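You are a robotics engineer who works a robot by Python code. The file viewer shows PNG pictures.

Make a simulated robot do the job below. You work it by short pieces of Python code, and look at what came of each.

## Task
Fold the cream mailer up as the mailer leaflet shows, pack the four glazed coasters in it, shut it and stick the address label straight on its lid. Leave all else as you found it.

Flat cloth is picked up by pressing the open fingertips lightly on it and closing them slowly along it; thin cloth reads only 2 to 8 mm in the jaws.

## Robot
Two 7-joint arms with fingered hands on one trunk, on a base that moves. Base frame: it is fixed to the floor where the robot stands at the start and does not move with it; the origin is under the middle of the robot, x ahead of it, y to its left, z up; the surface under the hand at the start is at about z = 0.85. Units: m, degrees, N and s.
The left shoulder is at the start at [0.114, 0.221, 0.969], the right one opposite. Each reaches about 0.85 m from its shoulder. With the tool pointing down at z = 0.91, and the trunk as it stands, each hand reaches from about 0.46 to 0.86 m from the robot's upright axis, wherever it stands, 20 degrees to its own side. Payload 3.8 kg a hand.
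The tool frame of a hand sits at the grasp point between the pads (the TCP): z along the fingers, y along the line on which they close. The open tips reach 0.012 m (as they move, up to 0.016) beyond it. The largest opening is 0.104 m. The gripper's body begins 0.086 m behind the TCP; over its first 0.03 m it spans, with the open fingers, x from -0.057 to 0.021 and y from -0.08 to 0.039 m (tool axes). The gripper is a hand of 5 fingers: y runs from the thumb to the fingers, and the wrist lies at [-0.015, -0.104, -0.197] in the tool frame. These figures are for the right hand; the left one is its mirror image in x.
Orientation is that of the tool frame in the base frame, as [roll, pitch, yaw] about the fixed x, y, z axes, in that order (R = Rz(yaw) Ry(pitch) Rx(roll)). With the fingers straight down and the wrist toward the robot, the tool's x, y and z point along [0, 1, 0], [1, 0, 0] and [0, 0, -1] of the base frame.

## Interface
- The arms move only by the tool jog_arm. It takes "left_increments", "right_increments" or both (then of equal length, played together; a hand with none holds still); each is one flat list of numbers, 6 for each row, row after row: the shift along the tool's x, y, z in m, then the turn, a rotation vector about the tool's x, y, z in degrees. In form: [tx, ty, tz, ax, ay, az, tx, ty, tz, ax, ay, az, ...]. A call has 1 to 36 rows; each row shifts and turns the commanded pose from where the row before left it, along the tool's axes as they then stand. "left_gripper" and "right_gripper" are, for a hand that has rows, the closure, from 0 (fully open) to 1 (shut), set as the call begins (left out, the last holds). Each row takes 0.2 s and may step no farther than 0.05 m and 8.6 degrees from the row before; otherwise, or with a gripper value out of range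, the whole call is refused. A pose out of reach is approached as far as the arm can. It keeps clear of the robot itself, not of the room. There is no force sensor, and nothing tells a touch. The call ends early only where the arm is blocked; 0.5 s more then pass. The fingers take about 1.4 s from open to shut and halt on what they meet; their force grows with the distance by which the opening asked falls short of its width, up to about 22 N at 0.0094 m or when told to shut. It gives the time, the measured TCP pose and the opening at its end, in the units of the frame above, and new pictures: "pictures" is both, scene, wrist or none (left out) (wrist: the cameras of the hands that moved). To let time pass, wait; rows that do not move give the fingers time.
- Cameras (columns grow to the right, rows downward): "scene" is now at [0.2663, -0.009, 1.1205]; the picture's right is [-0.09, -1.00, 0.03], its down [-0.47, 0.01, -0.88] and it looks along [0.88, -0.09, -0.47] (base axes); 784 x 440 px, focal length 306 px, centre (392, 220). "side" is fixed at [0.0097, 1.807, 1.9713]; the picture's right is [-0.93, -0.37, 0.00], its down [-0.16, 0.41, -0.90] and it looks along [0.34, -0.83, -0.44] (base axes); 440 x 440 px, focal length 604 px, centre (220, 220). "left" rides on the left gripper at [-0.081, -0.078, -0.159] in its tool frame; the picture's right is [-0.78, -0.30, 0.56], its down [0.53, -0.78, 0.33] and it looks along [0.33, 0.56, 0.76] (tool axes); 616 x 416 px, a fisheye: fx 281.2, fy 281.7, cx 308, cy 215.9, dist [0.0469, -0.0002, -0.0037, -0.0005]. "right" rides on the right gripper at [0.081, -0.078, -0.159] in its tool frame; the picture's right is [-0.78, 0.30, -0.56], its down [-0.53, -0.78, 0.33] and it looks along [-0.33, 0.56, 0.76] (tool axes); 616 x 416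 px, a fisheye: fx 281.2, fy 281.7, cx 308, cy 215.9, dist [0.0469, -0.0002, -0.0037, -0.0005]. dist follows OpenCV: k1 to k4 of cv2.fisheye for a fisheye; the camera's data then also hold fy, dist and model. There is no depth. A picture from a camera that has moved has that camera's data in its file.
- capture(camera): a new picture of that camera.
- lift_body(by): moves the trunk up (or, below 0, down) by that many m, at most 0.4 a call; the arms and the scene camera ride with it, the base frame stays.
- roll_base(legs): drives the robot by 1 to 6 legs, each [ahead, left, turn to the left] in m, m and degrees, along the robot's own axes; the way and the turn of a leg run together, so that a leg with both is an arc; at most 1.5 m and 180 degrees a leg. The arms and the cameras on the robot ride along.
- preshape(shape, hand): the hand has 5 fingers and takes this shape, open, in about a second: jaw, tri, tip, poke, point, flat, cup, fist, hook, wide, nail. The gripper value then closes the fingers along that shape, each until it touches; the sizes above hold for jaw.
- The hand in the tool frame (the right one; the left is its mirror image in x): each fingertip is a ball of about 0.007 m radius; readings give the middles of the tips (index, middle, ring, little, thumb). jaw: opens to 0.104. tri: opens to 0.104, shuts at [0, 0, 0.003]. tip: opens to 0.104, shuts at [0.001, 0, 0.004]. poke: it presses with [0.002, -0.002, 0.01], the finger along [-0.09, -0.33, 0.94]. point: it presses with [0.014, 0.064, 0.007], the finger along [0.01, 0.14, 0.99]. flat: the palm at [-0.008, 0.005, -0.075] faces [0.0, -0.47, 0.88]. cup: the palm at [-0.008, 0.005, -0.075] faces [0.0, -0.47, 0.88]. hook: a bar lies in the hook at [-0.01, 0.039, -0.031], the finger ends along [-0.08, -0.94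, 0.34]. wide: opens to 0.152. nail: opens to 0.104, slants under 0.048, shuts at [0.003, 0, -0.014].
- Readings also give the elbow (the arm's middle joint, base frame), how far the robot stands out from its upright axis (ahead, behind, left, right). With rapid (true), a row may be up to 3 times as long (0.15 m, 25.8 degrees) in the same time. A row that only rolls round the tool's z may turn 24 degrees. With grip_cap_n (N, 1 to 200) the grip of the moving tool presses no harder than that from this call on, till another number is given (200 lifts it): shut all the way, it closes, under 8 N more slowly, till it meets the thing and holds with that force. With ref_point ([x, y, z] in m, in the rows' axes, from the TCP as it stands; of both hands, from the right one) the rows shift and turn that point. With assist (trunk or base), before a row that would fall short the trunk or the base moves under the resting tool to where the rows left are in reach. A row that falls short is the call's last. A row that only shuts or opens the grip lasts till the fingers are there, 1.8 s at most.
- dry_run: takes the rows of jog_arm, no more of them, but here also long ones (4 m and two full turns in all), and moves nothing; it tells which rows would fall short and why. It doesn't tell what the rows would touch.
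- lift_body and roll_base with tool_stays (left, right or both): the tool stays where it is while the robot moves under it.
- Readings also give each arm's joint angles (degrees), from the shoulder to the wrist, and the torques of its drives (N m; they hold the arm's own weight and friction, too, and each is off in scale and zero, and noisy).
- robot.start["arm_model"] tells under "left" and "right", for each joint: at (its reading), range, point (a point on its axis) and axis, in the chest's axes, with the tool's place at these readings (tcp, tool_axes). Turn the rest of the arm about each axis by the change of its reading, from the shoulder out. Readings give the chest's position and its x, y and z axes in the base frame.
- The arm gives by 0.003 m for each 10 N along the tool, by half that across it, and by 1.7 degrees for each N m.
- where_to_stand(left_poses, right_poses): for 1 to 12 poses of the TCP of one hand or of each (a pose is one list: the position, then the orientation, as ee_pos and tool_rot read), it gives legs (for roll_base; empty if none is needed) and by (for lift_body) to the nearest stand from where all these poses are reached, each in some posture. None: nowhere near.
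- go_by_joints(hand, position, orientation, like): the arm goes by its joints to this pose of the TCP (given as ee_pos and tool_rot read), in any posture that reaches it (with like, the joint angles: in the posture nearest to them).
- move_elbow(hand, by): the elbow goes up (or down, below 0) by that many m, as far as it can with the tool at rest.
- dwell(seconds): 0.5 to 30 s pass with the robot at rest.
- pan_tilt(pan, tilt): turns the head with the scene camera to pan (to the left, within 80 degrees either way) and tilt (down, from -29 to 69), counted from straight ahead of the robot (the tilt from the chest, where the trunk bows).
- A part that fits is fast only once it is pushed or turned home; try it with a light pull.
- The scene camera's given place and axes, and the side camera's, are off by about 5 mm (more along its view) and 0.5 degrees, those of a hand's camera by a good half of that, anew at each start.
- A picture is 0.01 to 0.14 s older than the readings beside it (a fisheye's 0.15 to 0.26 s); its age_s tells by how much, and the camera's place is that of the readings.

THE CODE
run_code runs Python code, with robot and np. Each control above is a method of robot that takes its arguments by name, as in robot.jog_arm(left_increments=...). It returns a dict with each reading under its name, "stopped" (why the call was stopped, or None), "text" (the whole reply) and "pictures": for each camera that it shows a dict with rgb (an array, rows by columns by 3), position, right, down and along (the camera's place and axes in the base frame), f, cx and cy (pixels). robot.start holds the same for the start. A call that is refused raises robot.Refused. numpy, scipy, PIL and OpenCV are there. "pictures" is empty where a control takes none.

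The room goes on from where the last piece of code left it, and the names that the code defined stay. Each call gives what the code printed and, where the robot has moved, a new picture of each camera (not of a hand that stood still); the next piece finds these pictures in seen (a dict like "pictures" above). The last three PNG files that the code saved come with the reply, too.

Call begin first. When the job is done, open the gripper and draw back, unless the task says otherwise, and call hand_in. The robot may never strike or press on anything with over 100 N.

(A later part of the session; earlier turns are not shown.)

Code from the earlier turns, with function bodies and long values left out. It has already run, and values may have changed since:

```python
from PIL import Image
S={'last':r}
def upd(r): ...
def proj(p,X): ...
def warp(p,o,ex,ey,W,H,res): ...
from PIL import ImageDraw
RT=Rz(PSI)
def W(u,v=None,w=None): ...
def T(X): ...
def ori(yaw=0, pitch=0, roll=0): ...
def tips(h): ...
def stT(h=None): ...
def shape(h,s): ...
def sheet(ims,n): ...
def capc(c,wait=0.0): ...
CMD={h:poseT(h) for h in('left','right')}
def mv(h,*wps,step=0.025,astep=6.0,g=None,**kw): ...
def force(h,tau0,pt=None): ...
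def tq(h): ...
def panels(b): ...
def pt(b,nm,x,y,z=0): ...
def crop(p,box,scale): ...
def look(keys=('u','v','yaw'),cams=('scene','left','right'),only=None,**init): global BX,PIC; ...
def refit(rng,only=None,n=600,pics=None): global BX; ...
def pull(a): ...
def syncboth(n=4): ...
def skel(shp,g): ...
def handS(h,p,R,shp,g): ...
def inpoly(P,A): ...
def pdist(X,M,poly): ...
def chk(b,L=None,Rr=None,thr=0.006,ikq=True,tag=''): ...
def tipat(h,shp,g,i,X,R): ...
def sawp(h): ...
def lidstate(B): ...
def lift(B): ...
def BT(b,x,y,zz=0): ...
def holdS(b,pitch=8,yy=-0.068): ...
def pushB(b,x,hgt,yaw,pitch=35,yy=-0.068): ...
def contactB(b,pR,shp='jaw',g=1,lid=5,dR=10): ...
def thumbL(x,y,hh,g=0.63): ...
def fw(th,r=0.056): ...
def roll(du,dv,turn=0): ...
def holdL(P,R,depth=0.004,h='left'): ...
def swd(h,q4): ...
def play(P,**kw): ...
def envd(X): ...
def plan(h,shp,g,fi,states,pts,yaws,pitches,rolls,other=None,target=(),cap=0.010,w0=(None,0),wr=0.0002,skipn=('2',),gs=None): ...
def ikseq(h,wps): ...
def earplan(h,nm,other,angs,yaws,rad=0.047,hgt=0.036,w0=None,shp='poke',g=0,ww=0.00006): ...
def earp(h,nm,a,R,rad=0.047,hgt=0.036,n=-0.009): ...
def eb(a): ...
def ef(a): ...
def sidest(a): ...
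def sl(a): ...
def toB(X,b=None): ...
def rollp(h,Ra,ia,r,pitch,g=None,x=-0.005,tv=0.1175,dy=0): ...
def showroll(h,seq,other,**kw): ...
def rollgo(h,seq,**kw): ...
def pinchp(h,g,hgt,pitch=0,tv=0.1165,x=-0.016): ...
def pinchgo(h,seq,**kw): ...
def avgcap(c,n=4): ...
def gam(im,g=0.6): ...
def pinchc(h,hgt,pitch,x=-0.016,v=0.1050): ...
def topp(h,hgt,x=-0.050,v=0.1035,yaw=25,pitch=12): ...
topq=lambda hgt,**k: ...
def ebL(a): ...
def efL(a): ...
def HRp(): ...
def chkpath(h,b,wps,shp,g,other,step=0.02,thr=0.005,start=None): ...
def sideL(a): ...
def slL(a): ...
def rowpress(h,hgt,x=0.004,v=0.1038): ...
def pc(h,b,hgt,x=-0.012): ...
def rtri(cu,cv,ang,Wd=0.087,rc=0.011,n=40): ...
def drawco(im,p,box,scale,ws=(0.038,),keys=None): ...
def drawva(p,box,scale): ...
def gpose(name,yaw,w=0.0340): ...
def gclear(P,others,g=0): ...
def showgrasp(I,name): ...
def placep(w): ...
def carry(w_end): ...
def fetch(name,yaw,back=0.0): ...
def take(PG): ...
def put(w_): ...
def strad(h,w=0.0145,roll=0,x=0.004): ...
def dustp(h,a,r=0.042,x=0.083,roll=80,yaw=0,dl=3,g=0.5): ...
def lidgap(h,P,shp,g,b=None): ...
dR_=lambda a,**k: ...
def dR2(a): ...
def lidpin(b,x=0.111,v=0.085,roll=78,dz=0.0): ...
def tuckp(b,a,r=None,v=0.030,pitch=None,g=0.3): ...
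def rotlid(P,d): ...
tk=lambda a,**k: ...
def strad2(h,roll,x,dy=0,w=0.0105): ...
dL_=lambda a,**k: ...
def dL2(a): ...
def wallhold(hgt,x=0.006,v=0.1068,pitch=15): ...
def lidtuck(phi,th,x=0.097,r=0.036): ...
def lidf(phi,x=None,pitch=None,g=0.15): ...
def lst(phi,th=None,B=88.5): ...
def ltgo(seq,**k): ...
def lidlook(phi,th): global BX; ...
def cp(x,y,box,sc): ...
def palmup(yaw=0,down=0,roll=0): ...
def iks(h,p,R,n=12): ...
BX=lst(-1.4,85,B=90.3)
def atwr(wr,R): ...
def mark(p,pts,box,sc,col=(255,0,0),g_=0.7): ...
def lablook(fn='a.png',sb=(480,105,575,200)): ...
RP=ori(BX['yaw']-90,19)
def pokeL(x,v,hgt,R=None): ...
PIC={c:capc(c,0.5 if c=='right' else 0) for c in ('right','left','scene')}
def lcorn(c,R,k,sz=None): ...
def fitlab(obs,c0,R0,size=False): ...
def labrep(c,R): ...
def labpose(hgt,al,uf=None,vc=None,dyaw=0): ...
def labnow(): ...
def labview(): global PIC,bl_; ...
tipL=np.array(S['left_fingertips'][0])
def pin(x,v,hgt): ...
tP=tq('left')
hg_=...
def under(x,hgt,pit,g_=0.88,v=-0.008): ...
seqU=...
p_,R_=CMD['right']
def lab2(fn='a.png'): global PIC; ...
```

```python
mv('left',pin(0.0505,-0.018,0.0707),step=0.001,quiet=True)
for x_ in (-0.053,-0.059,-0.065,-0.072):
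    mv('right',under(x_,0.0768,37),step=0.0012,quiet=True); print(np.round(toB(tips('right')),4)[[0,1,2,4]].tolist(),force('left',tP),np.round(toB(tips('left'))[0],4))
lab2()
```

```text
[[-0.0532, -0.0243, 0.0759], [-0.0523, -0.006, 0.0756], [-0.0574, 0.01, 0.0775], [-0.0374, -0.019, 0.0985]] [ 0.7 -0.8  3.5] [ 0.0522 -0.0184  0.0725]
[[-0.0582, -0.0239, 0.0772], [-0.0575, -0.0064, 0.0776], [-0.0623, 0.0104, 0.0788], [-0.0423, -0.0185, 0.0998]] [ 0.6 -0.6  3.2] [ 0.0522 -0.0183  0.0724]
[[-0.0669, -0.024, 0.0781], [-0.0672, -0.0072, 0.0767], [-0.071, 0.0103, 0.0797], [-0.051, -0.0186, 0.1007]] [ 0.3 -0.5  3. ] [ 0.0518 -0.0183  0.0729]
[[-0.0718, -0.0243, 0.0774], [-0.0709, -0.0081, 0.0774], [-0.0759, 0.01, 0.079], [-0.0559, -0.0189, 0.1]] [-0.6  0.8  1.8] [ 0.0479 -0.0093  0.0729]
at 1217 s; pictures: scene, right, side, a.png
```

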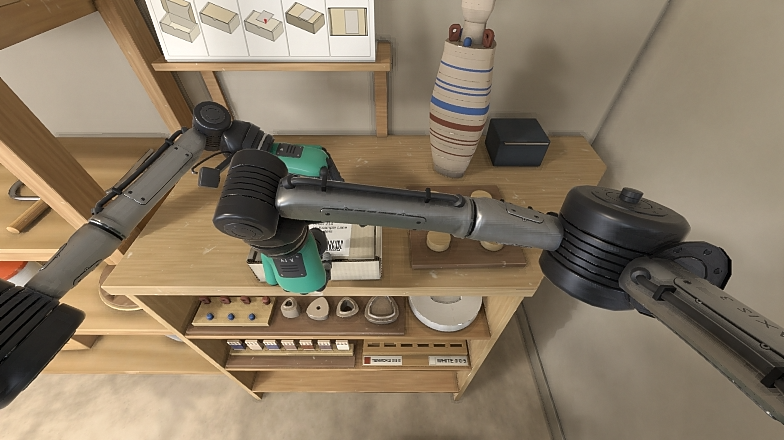

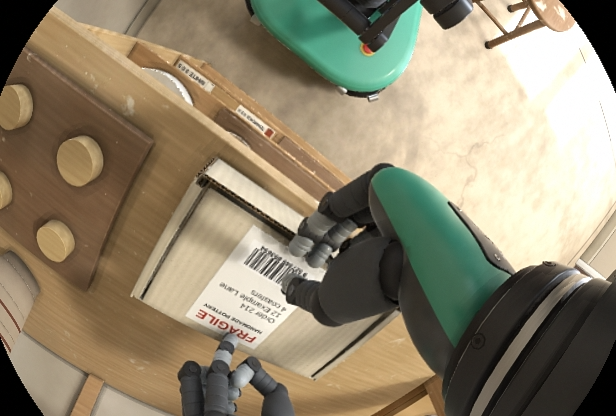

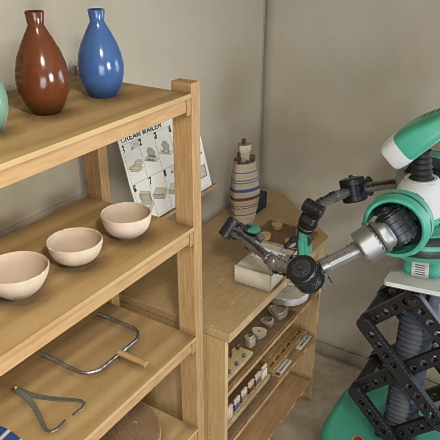

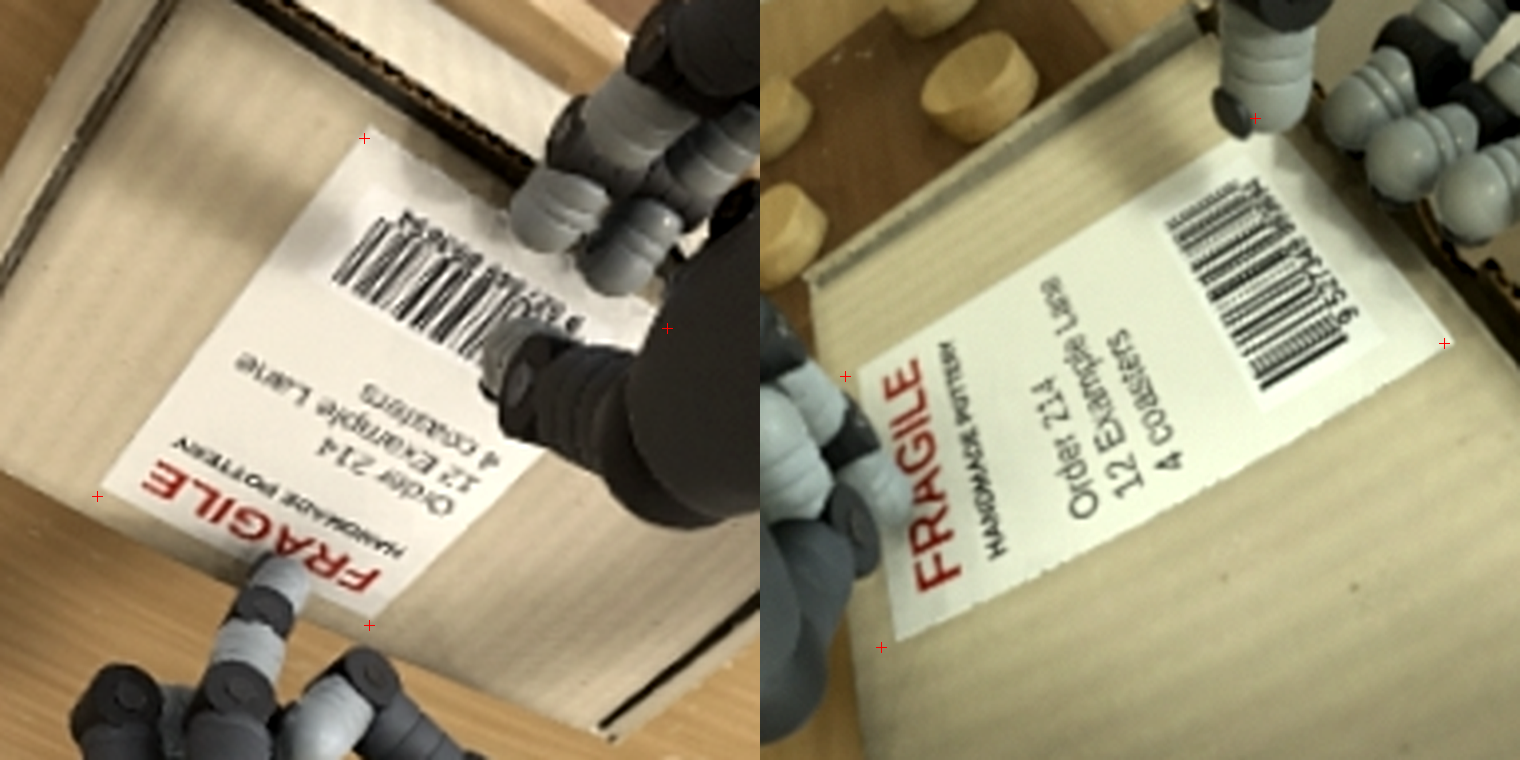

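```python
mv('right',under(-0.095,0.082,37),under(-0.11,0.13,35),step=0.008,quiet=True)
mv('left',pin(0.0505,-0.018,0.085),step=0.002,quiet=True)
mv('left',pin(0.045,0.03,0.14),step=0.01,quiet=True)
mv('right',under(-0.09,0.14,40,v=-0.10),step=0.012)
look(None); refit(dict(lid=1,B=1,u=0.002,v=0.002,yaw=0.7,F=1),n=200,only=['lid','F','L','R','sL','sR'])
def topB(p,res=0.00035,hw=0.125,hl=0.09):
    b=BX; M=panels(b)['lid'][0]; o=pt(b,'lid',0.06575,0,-0.002); eu=-M[:3,0]; ev=np.cross([0,0,1],eu); ev/=np.linalg.norm(ev)
    im=Image.fromarray(warp(p,W(o+eu*hl+ev*hw),-RT@ev,-RT@eu,int(2*hw/res),int(2*hl/res),res)); d=ImageDraw.Draw(im)
    def px(a,c): return ((hw-c)/res,(hl-a)/res)
    d.line([px(*q_) for q_ in [(.06575,.0975),(.06575,-.0975),(-.06575,-.0975),(-.06575,.0975),(.06575,.0975)]],fill=(255,0,0))
    for a in (.0575,-.0575):
        for c_ in (0.019,-0.057):
            x,y=px(a,c_); d.line([x-5,y,x+5,y],fill=(0,0,255)); d.line([x,y-5,x,y+5],fill=(0,0,255))
    return im
sheet([topB(PIC[k]) for k in ('right','left','scene')],2).save('a.png')
```

```text
r [-0.1563 -0.2102  0.1508] dev [-0.9 -0.9 -1.8] [ 0.1 -0.1 -0.1] w 0.0137 q [ 90  21 -83 115  74 -97 -88]
{'lid': 91.8782, 'B': 90.5893, 'u': -0.0736, 'v': -0.0966, 'yaw': 1.7166, 'F': 85.9246} score 0.68
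at 1226 s; pictures: scene, right, left, side, a.png
```

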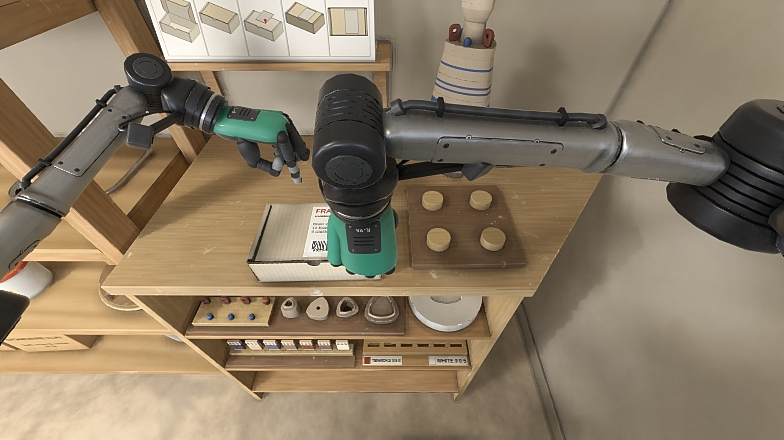

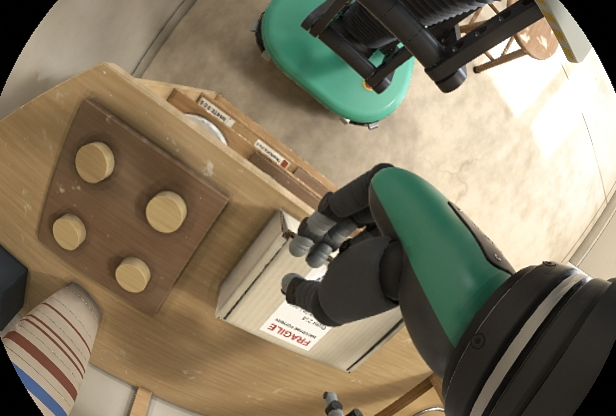

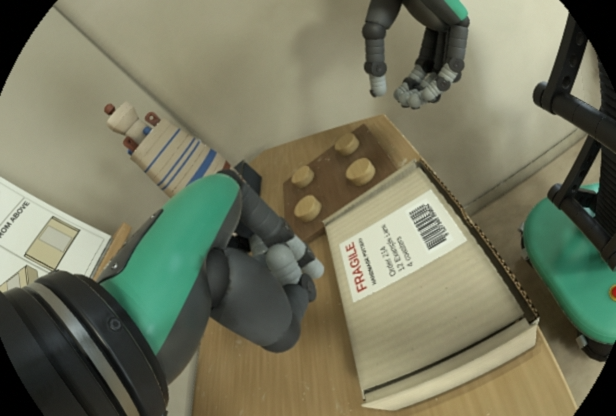

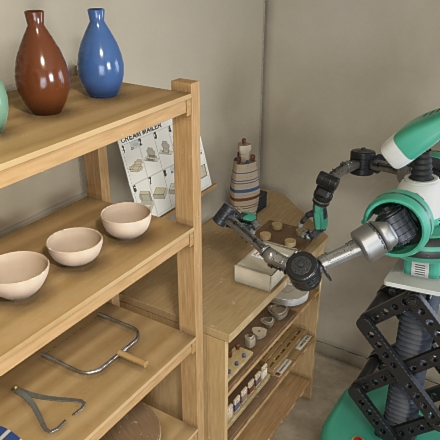

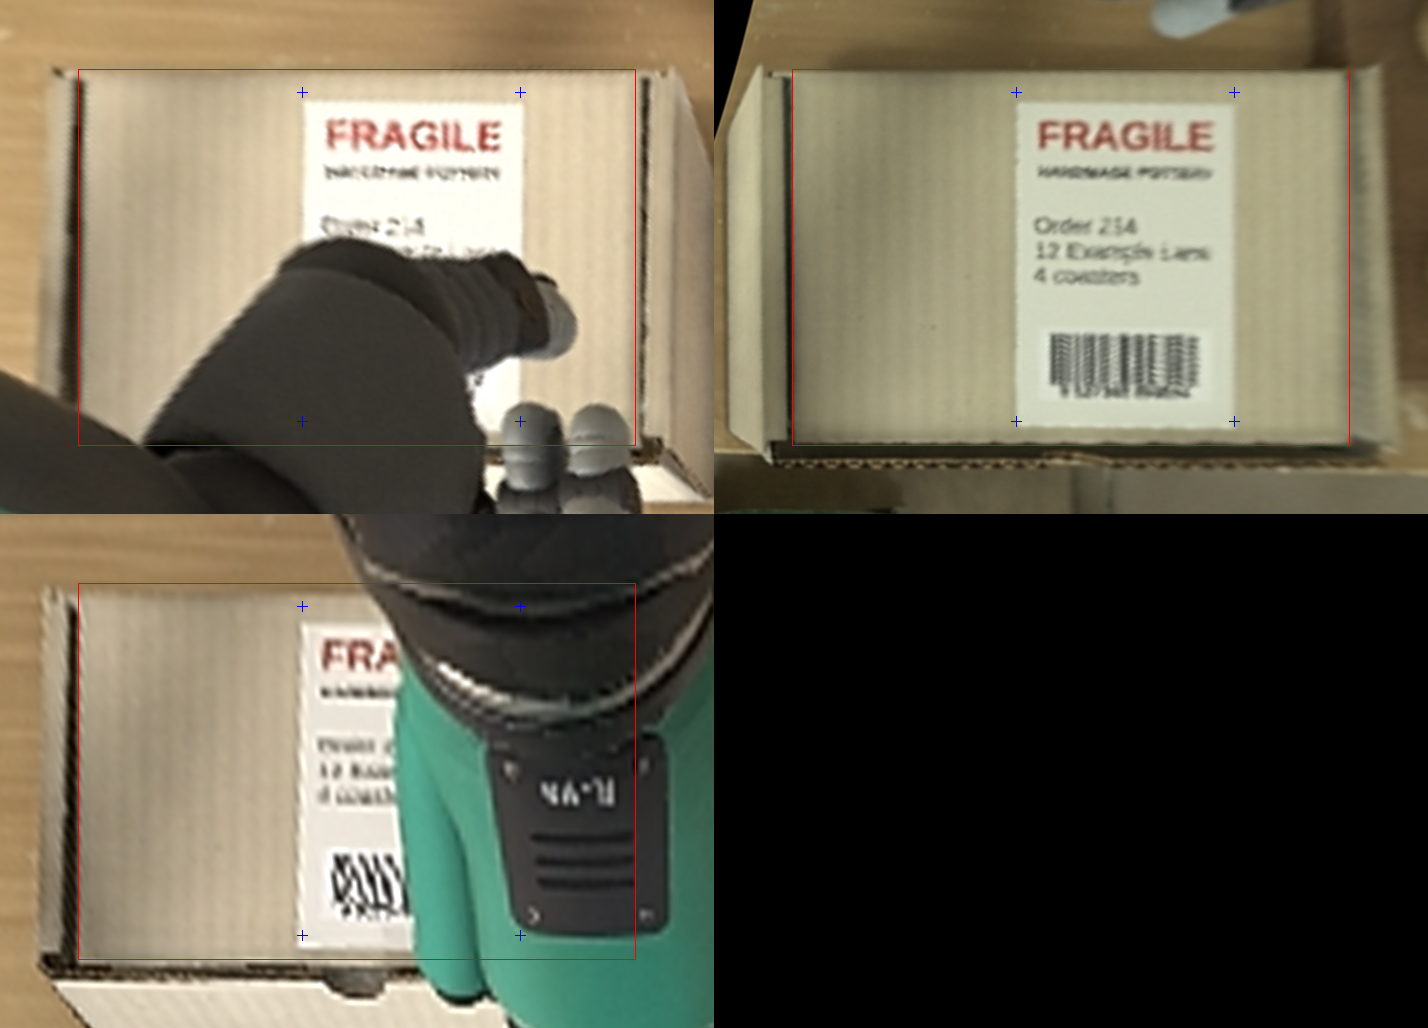

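```python
mv('right',(np.array([-0.13,-0.30,0.17]),palmup(1.5,30)),step=0.012); print(np.round(T(S['right_elbow']),3))
shape('left','jaw')
RB=ori(BX['yaw']-90,0)
def bund(x,v,hgt): return (BT(BX,x,v,hgt)-RB@[0.002,0,0.0035],RB)
pts_=[(-0.0015,-0.019)]+[(-0.0015+a,-0.019+b_) for a in (0.042,-0.042) for b_ in (-0.024,0.024)]
ikseq('left',[bund(x_,v_,0.07) for x_,v_ in pts_])
for x_,v_ in pts_: chk(BX,L=(bund(x_,v_,0.085),'jaw',1),Rr=(CMD['right'],'jaw',0.88),thr=0.005)
mv('left',bund(0,-0.0,0.125),g=0.96,step=0.01,astep=4)
def dab(x,v,Fm=6.0):
    mv('left',bund(x,v,0.084),step=0.008,quiet=True)
    top=0.066-(0.067-x)*0.035+0.0075
    mv('left',bund(x,v,top+0.004),step=0.002,quiet=True); t0=tq('left'); hg=top+0.002
    while True:
        hg-=0.0015; mv('left',bund(x,v,hg),step=0.0015,quiet=True); F=force('left',t0)
        if F[2]>Fm or hg<top-0.012: break
    upd(robot.dwell(seconds=1.0)); F2=force('left',t0)
    print(x,v,'cmd',round(hg,4),'F',F,F2,np.round(toB(tips('left')),4)[[0,1,4]].tolist())
    return hg
dab(-0.0015,-0.019); lab2()
mv('left',bund(-0.0015,-0.019,0.084),step=0.003,quiet=True)
```

```text
r [-0.129  -0.2986  0.1697] dev [ 1.   1.4 -0.3] [0.2 0.1 0.1] w 0.0137 q [ 90  40 -83 128  66 -94 -95]
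[-0.282 -0.613  0.328]
[ 55  40 -47  92  88 -80 -50] [ 61  31 -49  79  86 -81 -54] [ 59  36 -47  80  89 -82 -58] [ 51  42 -48 103  86 -77 -43] [ 49  48 -44 104  90 -78 -48]
 L q[ 56  40 -47  93  89 -81 -49]  | R q[ 90  40 -83 129  66 -94 -95]  | hh palm-little2 109
 L q[ 62  31 -50  80  87 -81 -53]  | R q[ 90  40 -83 129  66 -94 -95]  | hh palm-little2 119
 L q[ 61  37 -47  81  90 -83 -57]  | R q[ 90  40 -83 129  66 -94 -95]  | hh palm-little2 153
 L q[ 52  42 -47 104  86 -79 -42]  | R q[ 90  40 -83 129  66 -94 -95]  | hh palm-little2 70
 L q[ 50  48 -43 104  91 -80 -47]  | R q[ 90  40 -83 129  66 -94 -95]  | hh palm-little2 117
l [-0.0775 -0.0972  0.1286] dev [-1.9 -0.5  0.1] [-0.4 -0.2 -0. ] w 0.0133 q [ 61  43 -46  94  94 -84 -48]
-0.0015 -0.019 cmd 0.0686 F [0.2 1.1 6.9] [0.7 0.8 6.1] [[-0.0118, -0.0291, 0.0723], [0.0058, -0.029, 0.0726], [-0.0054, -0.0101, 0.0734]]
at 1241 s; pictures: scene, right, left, side, a.png
```

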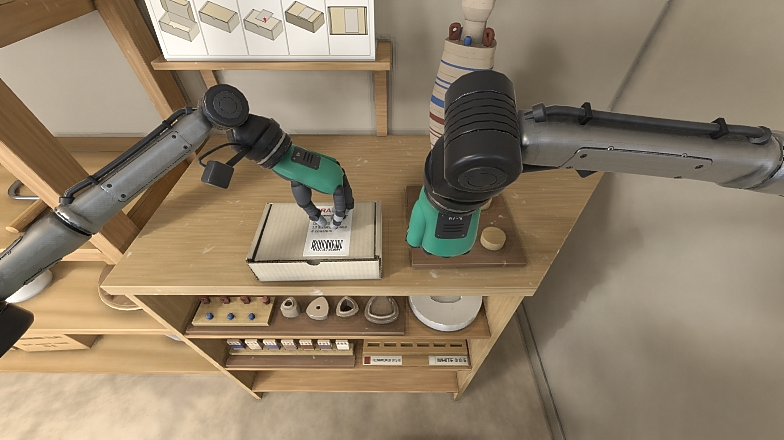

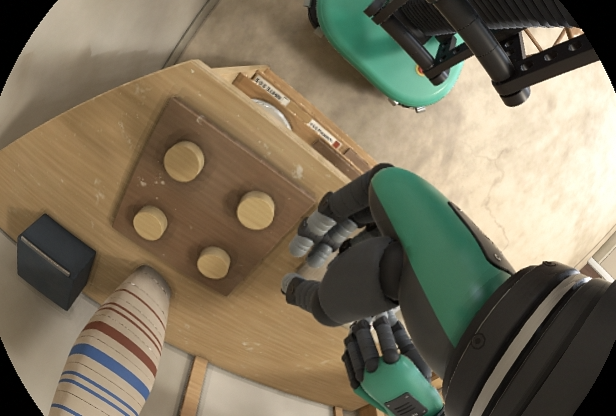

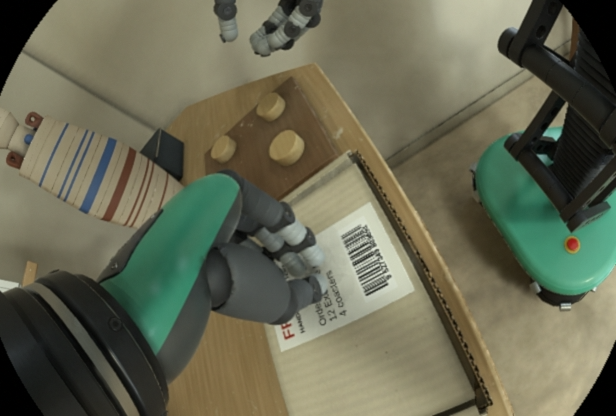

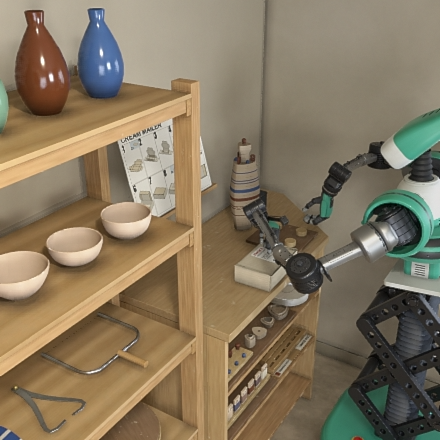

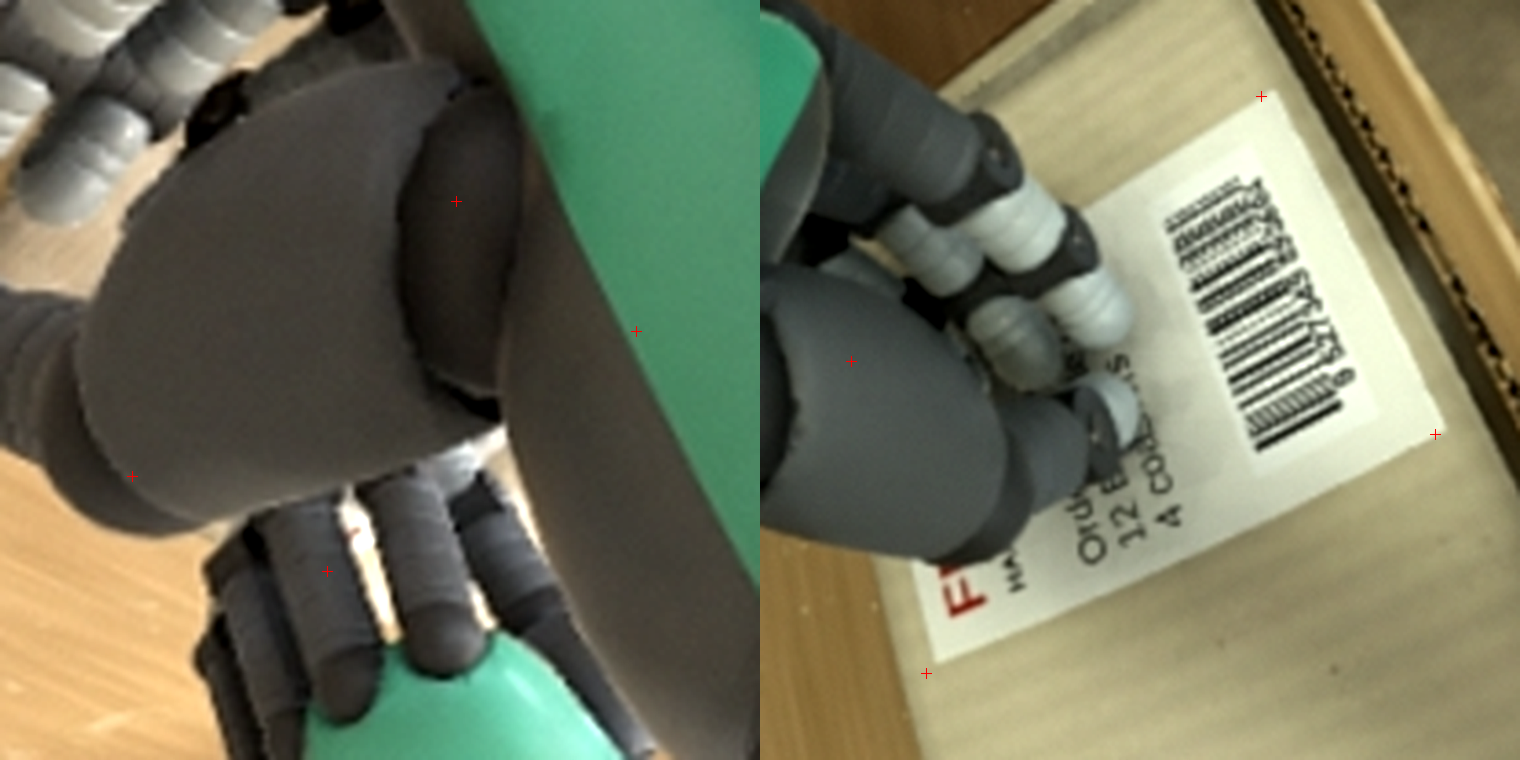

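```python
for x_,v_ in [(0.041,-0.041),(0.041,-0.019),(0.041,0.003),(0.0,0.003),(-0.040,0.003),(-0.040,-0.019),(-0.040,-0.041),(0.0,-0.041)]:
    dab(x_,v_)
    mv('left',bund(x_,v_,0.084),step=0.003,quiet=True)
mv('left',bund(0.04,0.03,0.14),step=0.01)
look(None); refit(dict(lid=1,B=1,u=0.002,v=0.002,yaw=0.7,F=1),n=200,only=['lid','F','L','R','sL','sR'])
sheet([topB(PIC[k]) for k in ('left','scene')],2).save('a.png')
```

```text
0.041 -0.041 cmd 0.0686 F [-0.8  2.7  6.2] [ 0.  -0.3  5.4] [[0.031, -0.0523, 0.0727], [0.0489, -0.0507, 0.0724], [0.0374, -0.0354, 0.0748]]
0.041 -0.019 cmd 0.0686 F [-0.   2.1  7.9] [-0.   1.5  7.9] [[0.03, -0.0293, 0.0713], [0.0472, -0.029, 0.0711], [0.0363, -0.0097, 0.0723]]
0.041 0.003 cmd 0.0701 F [-0.7  1.   6.2] [-0.4  1.1  5.5] [[0.0306, -0.006, 0.0751], [0.0487, -0.0061, 0.0751], [0.0375, 0.0132, 0.0757]]
0.0 0.003 cmd 0.0687 F [0.3 1.1 6.2] [0.4 0.9 5.2] [[-0.0103, -0.0063, 0.0716], [0.007, -0.0069, 0.0716], [-0.0039, 0.0131, 0.0724]]
-0.04 0.003 cmd 0.0673 F [0.4 1.9 6.5] [-0.2  2.8  7.7] [[-0.0513, -0.0057, 0.0711], [-0.034, -0.0056, 0.071], [-0.0449, 0.0132, 0.0724]]
-0.04 -0.019 cmd 0.0673 F [-0.6  1.3  7. ] [0.3 0.3 5.4] [[-0.0491, -0.0292, 0.0708], [-0.0317, -0.0291, 0.0724], [-0.042, -0.0098, 0.0713]]
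-0.04 -0.041 cmd 0.0673 F [-0.8  0.1  6.5] [-1.  -0.4  5.8] [[-0.0506, -0.0503, 0.0705], [-0.0335, -0.0499, 0.0706], [-0.0447, -0.0311, 0.0714]]
0.0 -0.041 cmd 0.0687 F [0.9 0.7 6.7] [0.4 0.3 7. ] [[-0.0083, -0.0506, 0.0726], [0.009, -0.0515, 0.0743], [-0.0016, -0.0312, 0.0732]]
l [-0.0367 -0.0649  0.1437] dev [-0.2  0.6  0.2] [-0.5 -0.1 -0.2] w 0.0053 q [ 65  40 -45  82  94 -89 -56]
{'lid': 93.7733, 'B': 88.3809, 'u': -0.0768, 'v': -0.0967, 'yaw': 1.5327, 'F': 86.5955} score 0.61
at 1303 s; pictures: scene, left, side, a.png
```

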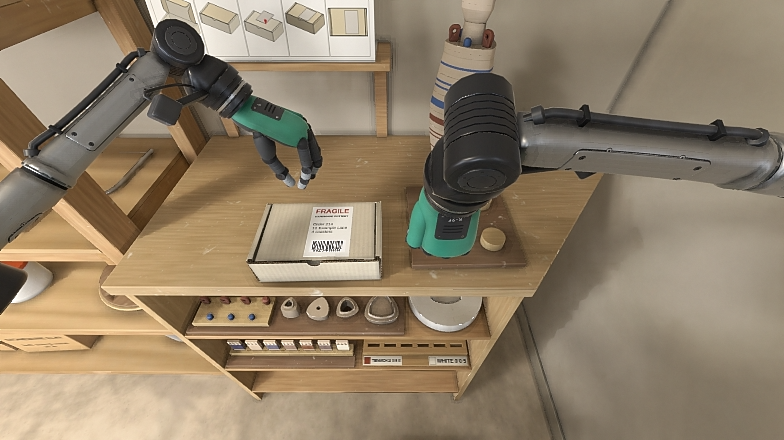

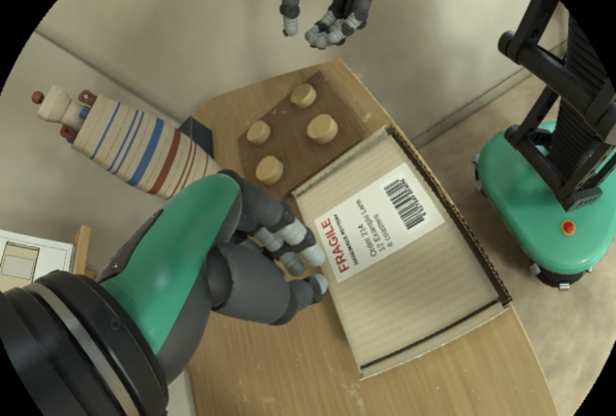

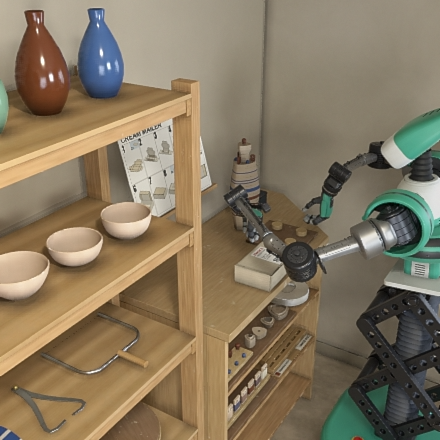

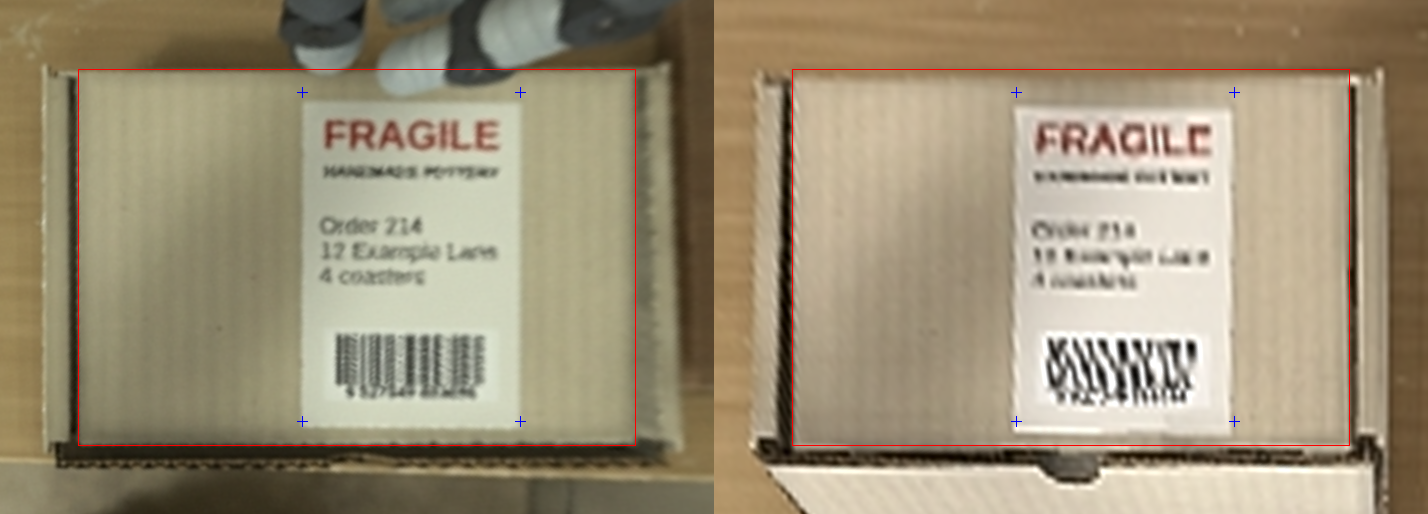

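```python
Pbefore=topB(avgcap('left',2)); POSE0=CMD['left']
mv('left',bund(0,-0.019,0.11),step=0.01,quiet=True)
hg=dab(-0.003,-0.019,Fm=2.5); t1=tq('left')
for dx in (0.002,0.004,0.006,0.008):
    mv('left',bund(-0.003+dx,-0.019,hg),step=0.001,quiet=True); print(dx,force('left',t1),np.round(toB(tips('left')),4)[[0,1,4]].tolist())
mv('left',bund(0.003,-0.019,0.084),step=0.002,quiet=True)
mv('left',POSE0,step=0.01)
look(None); refit(dict(lid=1,B=1,u=0.002,v=0.002,yaw=0.7,F=1),n=200,only=['lid','F','L','R','sL','sR'])
sheet([Pbefore,topB(PIC['left'])],2).save('a.png')
```

```text
-0.003 -0.019 cmd 0.0716 F [-0.7  0.4  2.9] [ 0.6 -0.1  1.7] [[-0.013, -0.028, 0.0721], [0.0043, -0.0289, 0.0737], [-0.0064, -0.0086, 0.0726]]
0.002 [-0.9 -0.1 -1.8] [[-0.0104, -0.0283, 0.0727], [0.0069, -0.0292, 0.0743], [-0.0055, -0.0093, 0.0733]]
0.004 [-0.4 -0.8 -2.4] [[-0.0085, -0.0264, 0.0719], [0.0088, -0.0273, 0.0735], [-0.0022, -0.0066, 0.0728]]
0.006 [-0.7 -0.1 -1.6] [[-0.0069, -0.0286, 0.0723], [0.0104, -0.0295, 0.0739], [-0.0006, -0.0088, 0.0732]]
0.008 [-0.7 -1.1 -1.1] [[-0.005, -0.0276, 0.0721], [0.0123, -0.0285, 0.0737], [0.0013, -0.0077, 0.073]]
l [-0.0369 -0.0665  0.1434] dev [-0.4 -1.  -0.1] [-0.3 -0.  -0.2] w 0.0069 q [ 65  40 -45  82  95 -89 -55]
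{'lid': 93.3073, 'B': 88.2861, 'u': -0.0775, 'v': -0.0962, 'yaw': 1.5388, 'F': 86.7386} score 0.59
at 1316 s; pictures: scene, side, a.png
```

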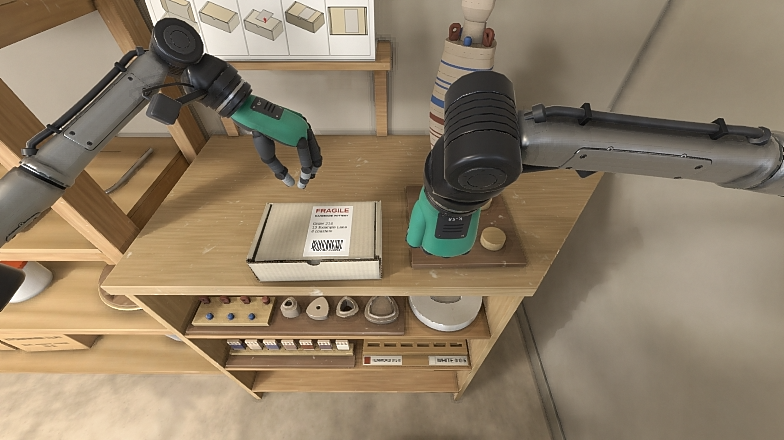

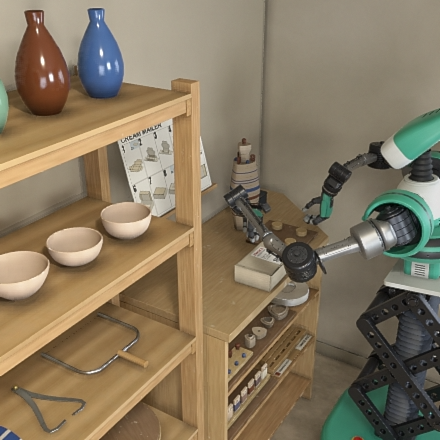

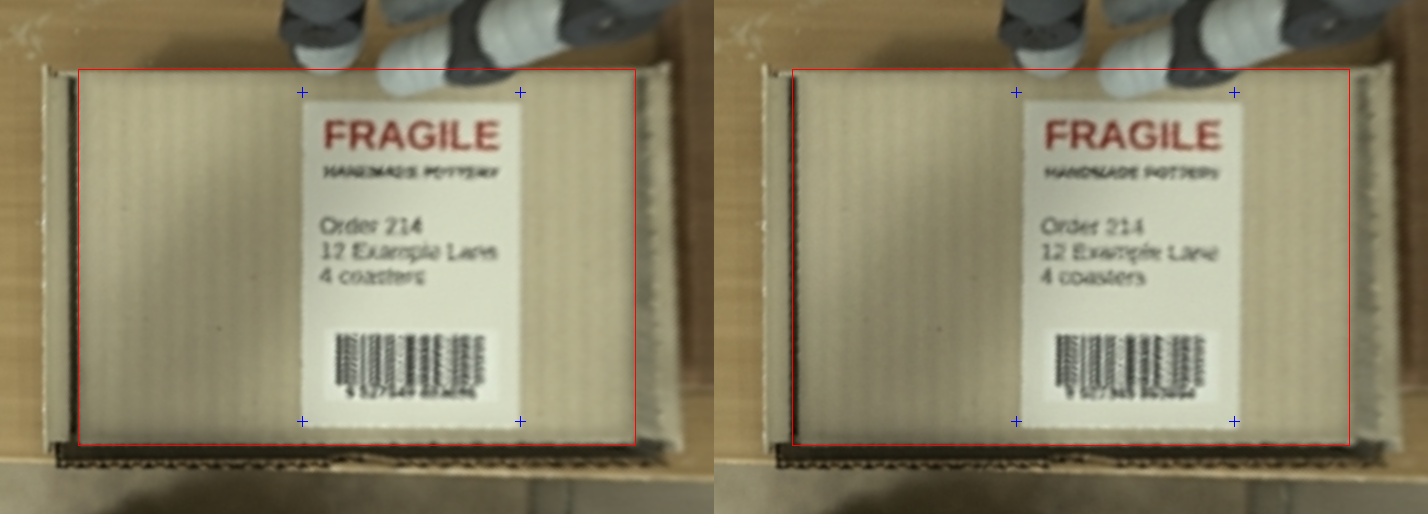

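```python
mv('left',bund(-0.01,-0.019,0.11),step=0.01,quiet=True)
hg=dab(-0.012,-0.019,Fm=6); t1=tq('left')
for dx in (0.003,0.006,0.009,0.012):
    mv('left',bund(-0.012+dx,-0.019,hg),step=0.001,quiet=True); print(dx,force('left',t1),np.round(toB(tips('left')),4)[[0,1,4]].tolist())
mv('left',bund(-0.002,-0.019,0.084),step=0.002,quiet=True)
mv('left',POSE0,step=0.01)
look(None); refit(dict(lid=1,B=1,u=0.004,v=0.002,yaw=0.7,F=1),n=300,only=['lid','F','L','R','sL','sR'])
sheet([Pbefore,topB(PIC['left'])],2).save('a.png')
```

```text
-0.012 -0.019 cmd 0.0697 F [0.1 0.9 6.6] [-1.2  2.1  6.6] [[-0.0208, -0.0289, 0.0722], [-0.0035, -0.0298, 0.0739], [-0.0146, -0.0093, 0.0726]]
0.003 [-0.4 -1.5 -1.1] [[-0.0199, -0.0289, 0.0727], [-0.0025, -0.0293, 0.0728], [-0.014, -0.0096, 0.0738]]
0.006 [ 0.4 -2.7 -3.6] [[-0.0156, -0.0291, 0.0715], [0.0011, -0.0284, 0.0723], [-0.0072, -0.0103, 0.074]]
0.009 [-0.  -1.6 -2.2] [[-0.011, -0.0284, 0.0711], [0.0074, -0.0293, 0.0708], [-0.0054, -0.0094, 0.0714]]
0.012 [-1.2 -2.  -0.1] [[-0.0099, -0.0306, 0.071], [0.0073, -0.0298, 0.0712], [-0.0029, -0.0111, 0.0723]]
l [-0.0368 -0.0666  0.1439] dev [-0.3 -1.1  0.4] [-0.4 -0.  -0.1] w 0.0034 q [ 65  40 -45  82  94 -89 -55]
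{'lid': 93.6654, 'B': 88.5881, 'u': -0.0771, 'v': -0.0964, 'yaw': 1.5466, 'F': 86.7482} score 0.62
at 1333 s; pictures: scene, left, side, a.png
```

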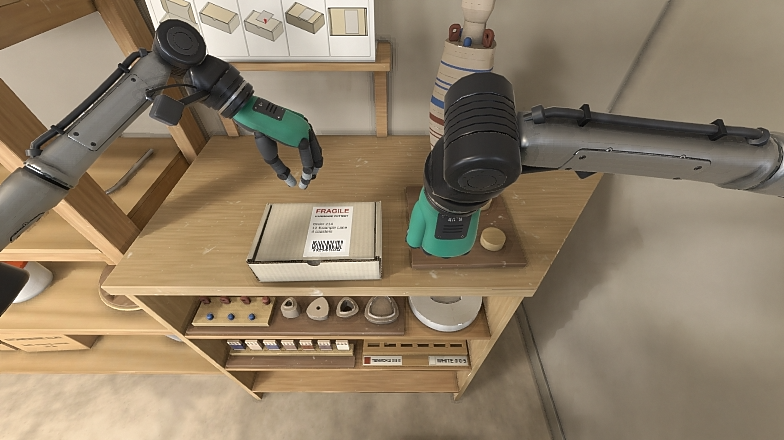

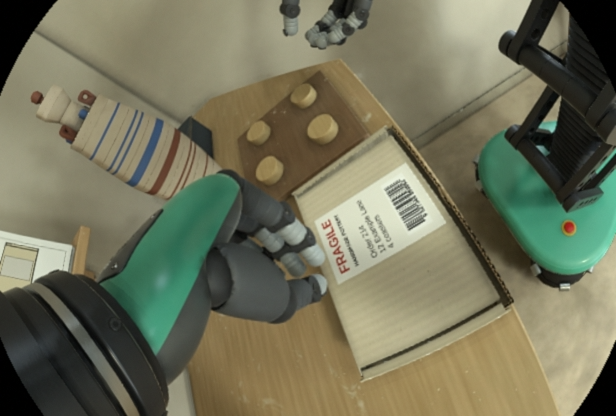

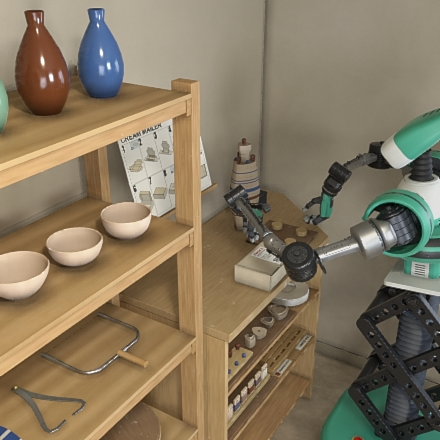

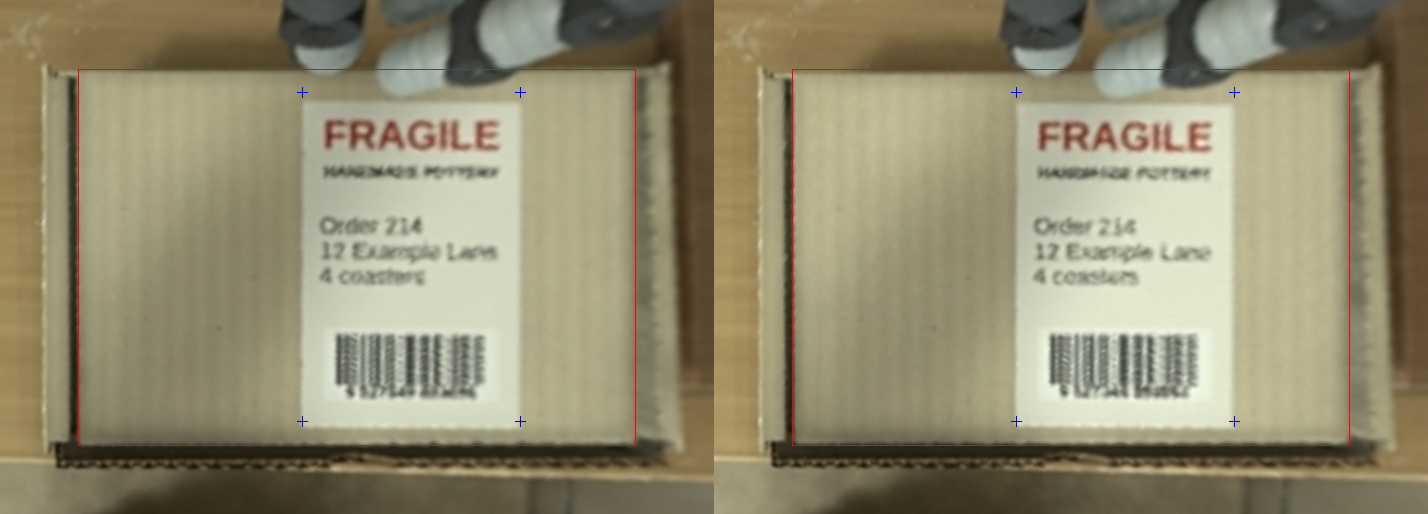

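```python
wl=[bund(0.04,0.12,0.17),bund(0.0,0.17,0.19)]
chkpath('left',BX,wl,'jaw',0.5,None); ikseq('left',wl)
mv('left',*wl,g=0.0,step=0.015)
wr=[(np.array([-0.10,-0.33,0.20]),palmup(1.5,25))]
chkpath('right',BX,wr,'jaw',0.0,None); ikseq('right',wr)
mv('right',*wr,g=0.0,step=0.012); print(np.round(T(S['right_elbow']),3))
upd(robot.dwell(seconds=10))
look(None,cams=('scene','left')); refit(dict(lid=1,B=1,u=0.002,v=0.002,yaw=0.7,F=1,L=2,R=2),n=300,only=['lid','F','L','R','sL','sR'])
print('lid above level',180-BX['B']-BX['lid'])
A1=avgcap('scene'); A2=avgcap('left')
m=proj(A2,W(BT(BX,0,0,0.04))).astype(int)
sheet([gam(crop(A1,(235,180,395,300),4.75),1),gam(crop(A2,(m[0]-100,m[1]-75,m[0]+100,m[1]+75),3.8),1)],2).save('a.png')
```

```text
9 steps {}
[ 67  47 -41  78  99 -96 -63] [ 63  58 -36  85 105 -99 -64]
l [-0.0827  0.0734  0.194 ] dev [ 1.  -0.1  0.5] [-0.4 -0.1 -0.1] w 0.0969 q [ 63  58 -36  85 106 -98 -64]
3 steps {}
[  92   46  -81  129   65  -92 -100]
r [-0.101  -0.3306  0.2008] dev [-1.  -0.6  0.8] [0.1 0.1 0.2] w 0.0981 q [  92   46  -81  129   65  -92 -100]
[-0.304 -0.643  0.337]
{'lid': 93.9625, 'B': 88.7954, 'u': -0.0753, 'v': -0.0961, 'yaw': 1.5658, 'F': 87.2439, 'L': 90.1854, 'R': 88.1764} score 0.84
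lid above level -2.7579000000000065
at 1353 s; pictures: scene, right, left, side, a.png
```

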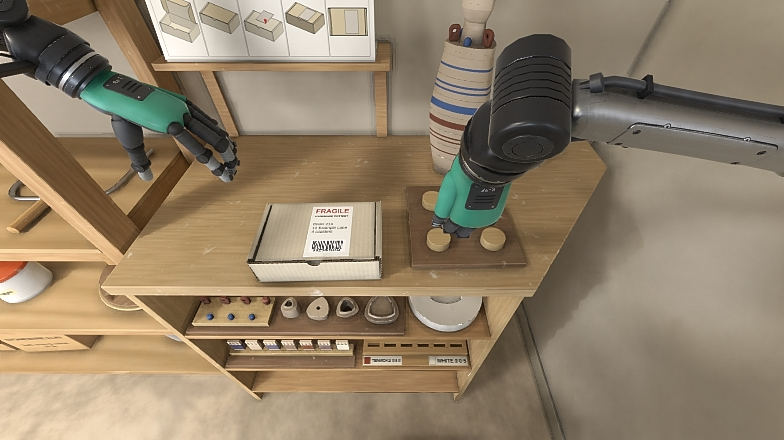

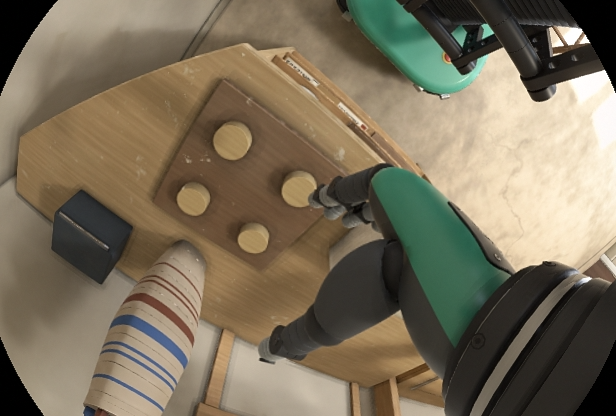

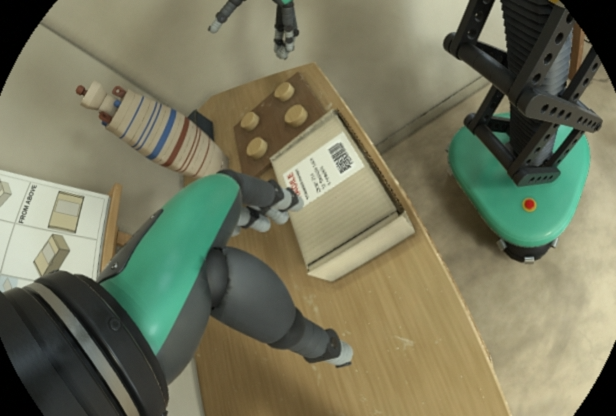

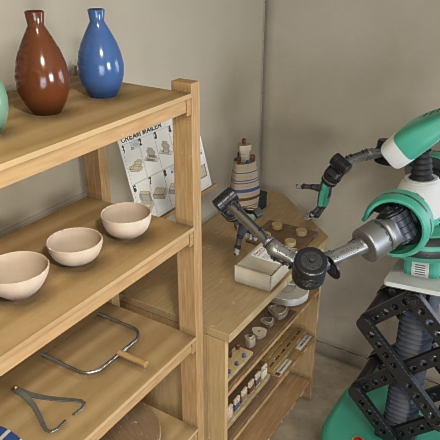

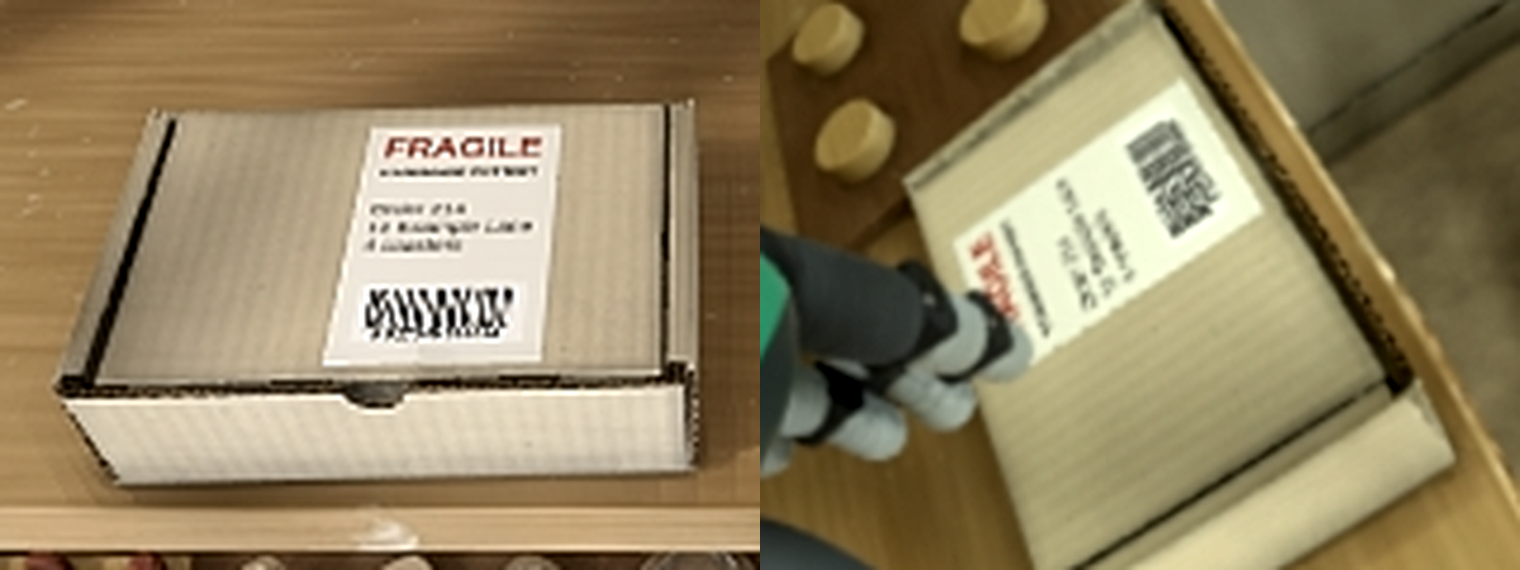

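```python
roll(-0.07,0)
upd(robot.dwell(seconds=2))
stT()
```

```text
base [-0.639 -0.229  0.   ] None
left T [-0.1546  0.072   0.1936] rpy [179.6  -0.1   1.7] w 0.0969 jaw q [62.4, 57.8, -36.4, 85.2, 105.6, -98.1, -63.8] elb [-0.447  0.23   0.274]
right T [-0.1708 -0.3296  0.2007] rpy [-115.     0.1  -88.1] w 0.098 jaw q [92.0, 46.1, -80.8, 129.1, 65.0, -92.0, -100.5] elb [-0.373 -0.639  0.337]
at 1362 s; pictures: scene, right, left, side
```

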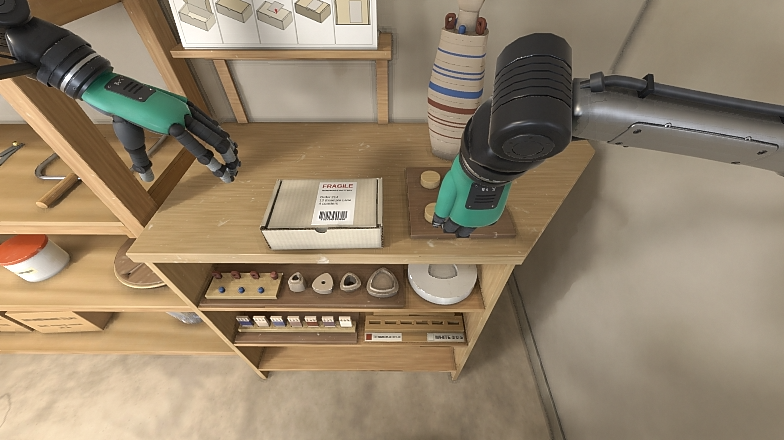

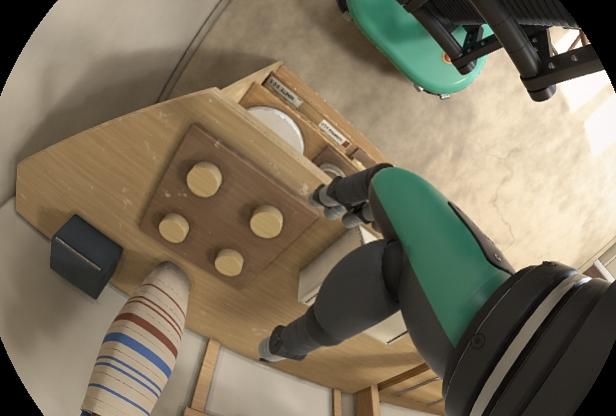

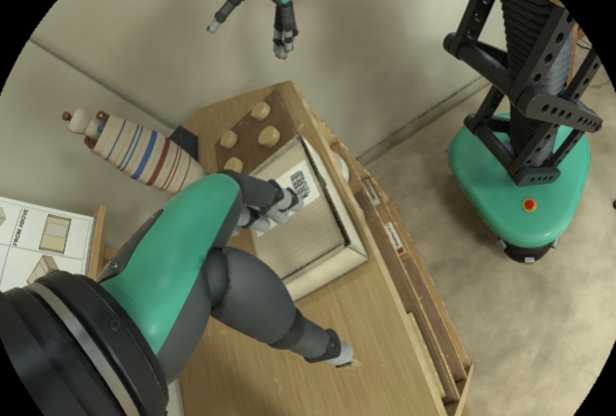

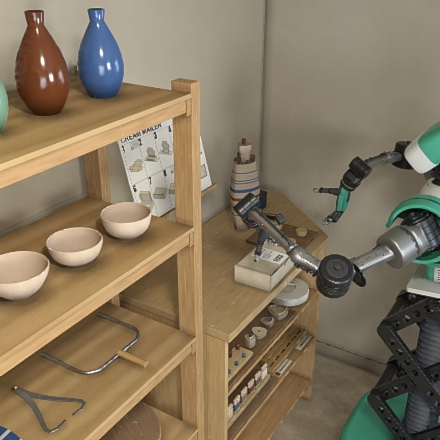

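Request:
hand_in()

```text
Handed in.
```

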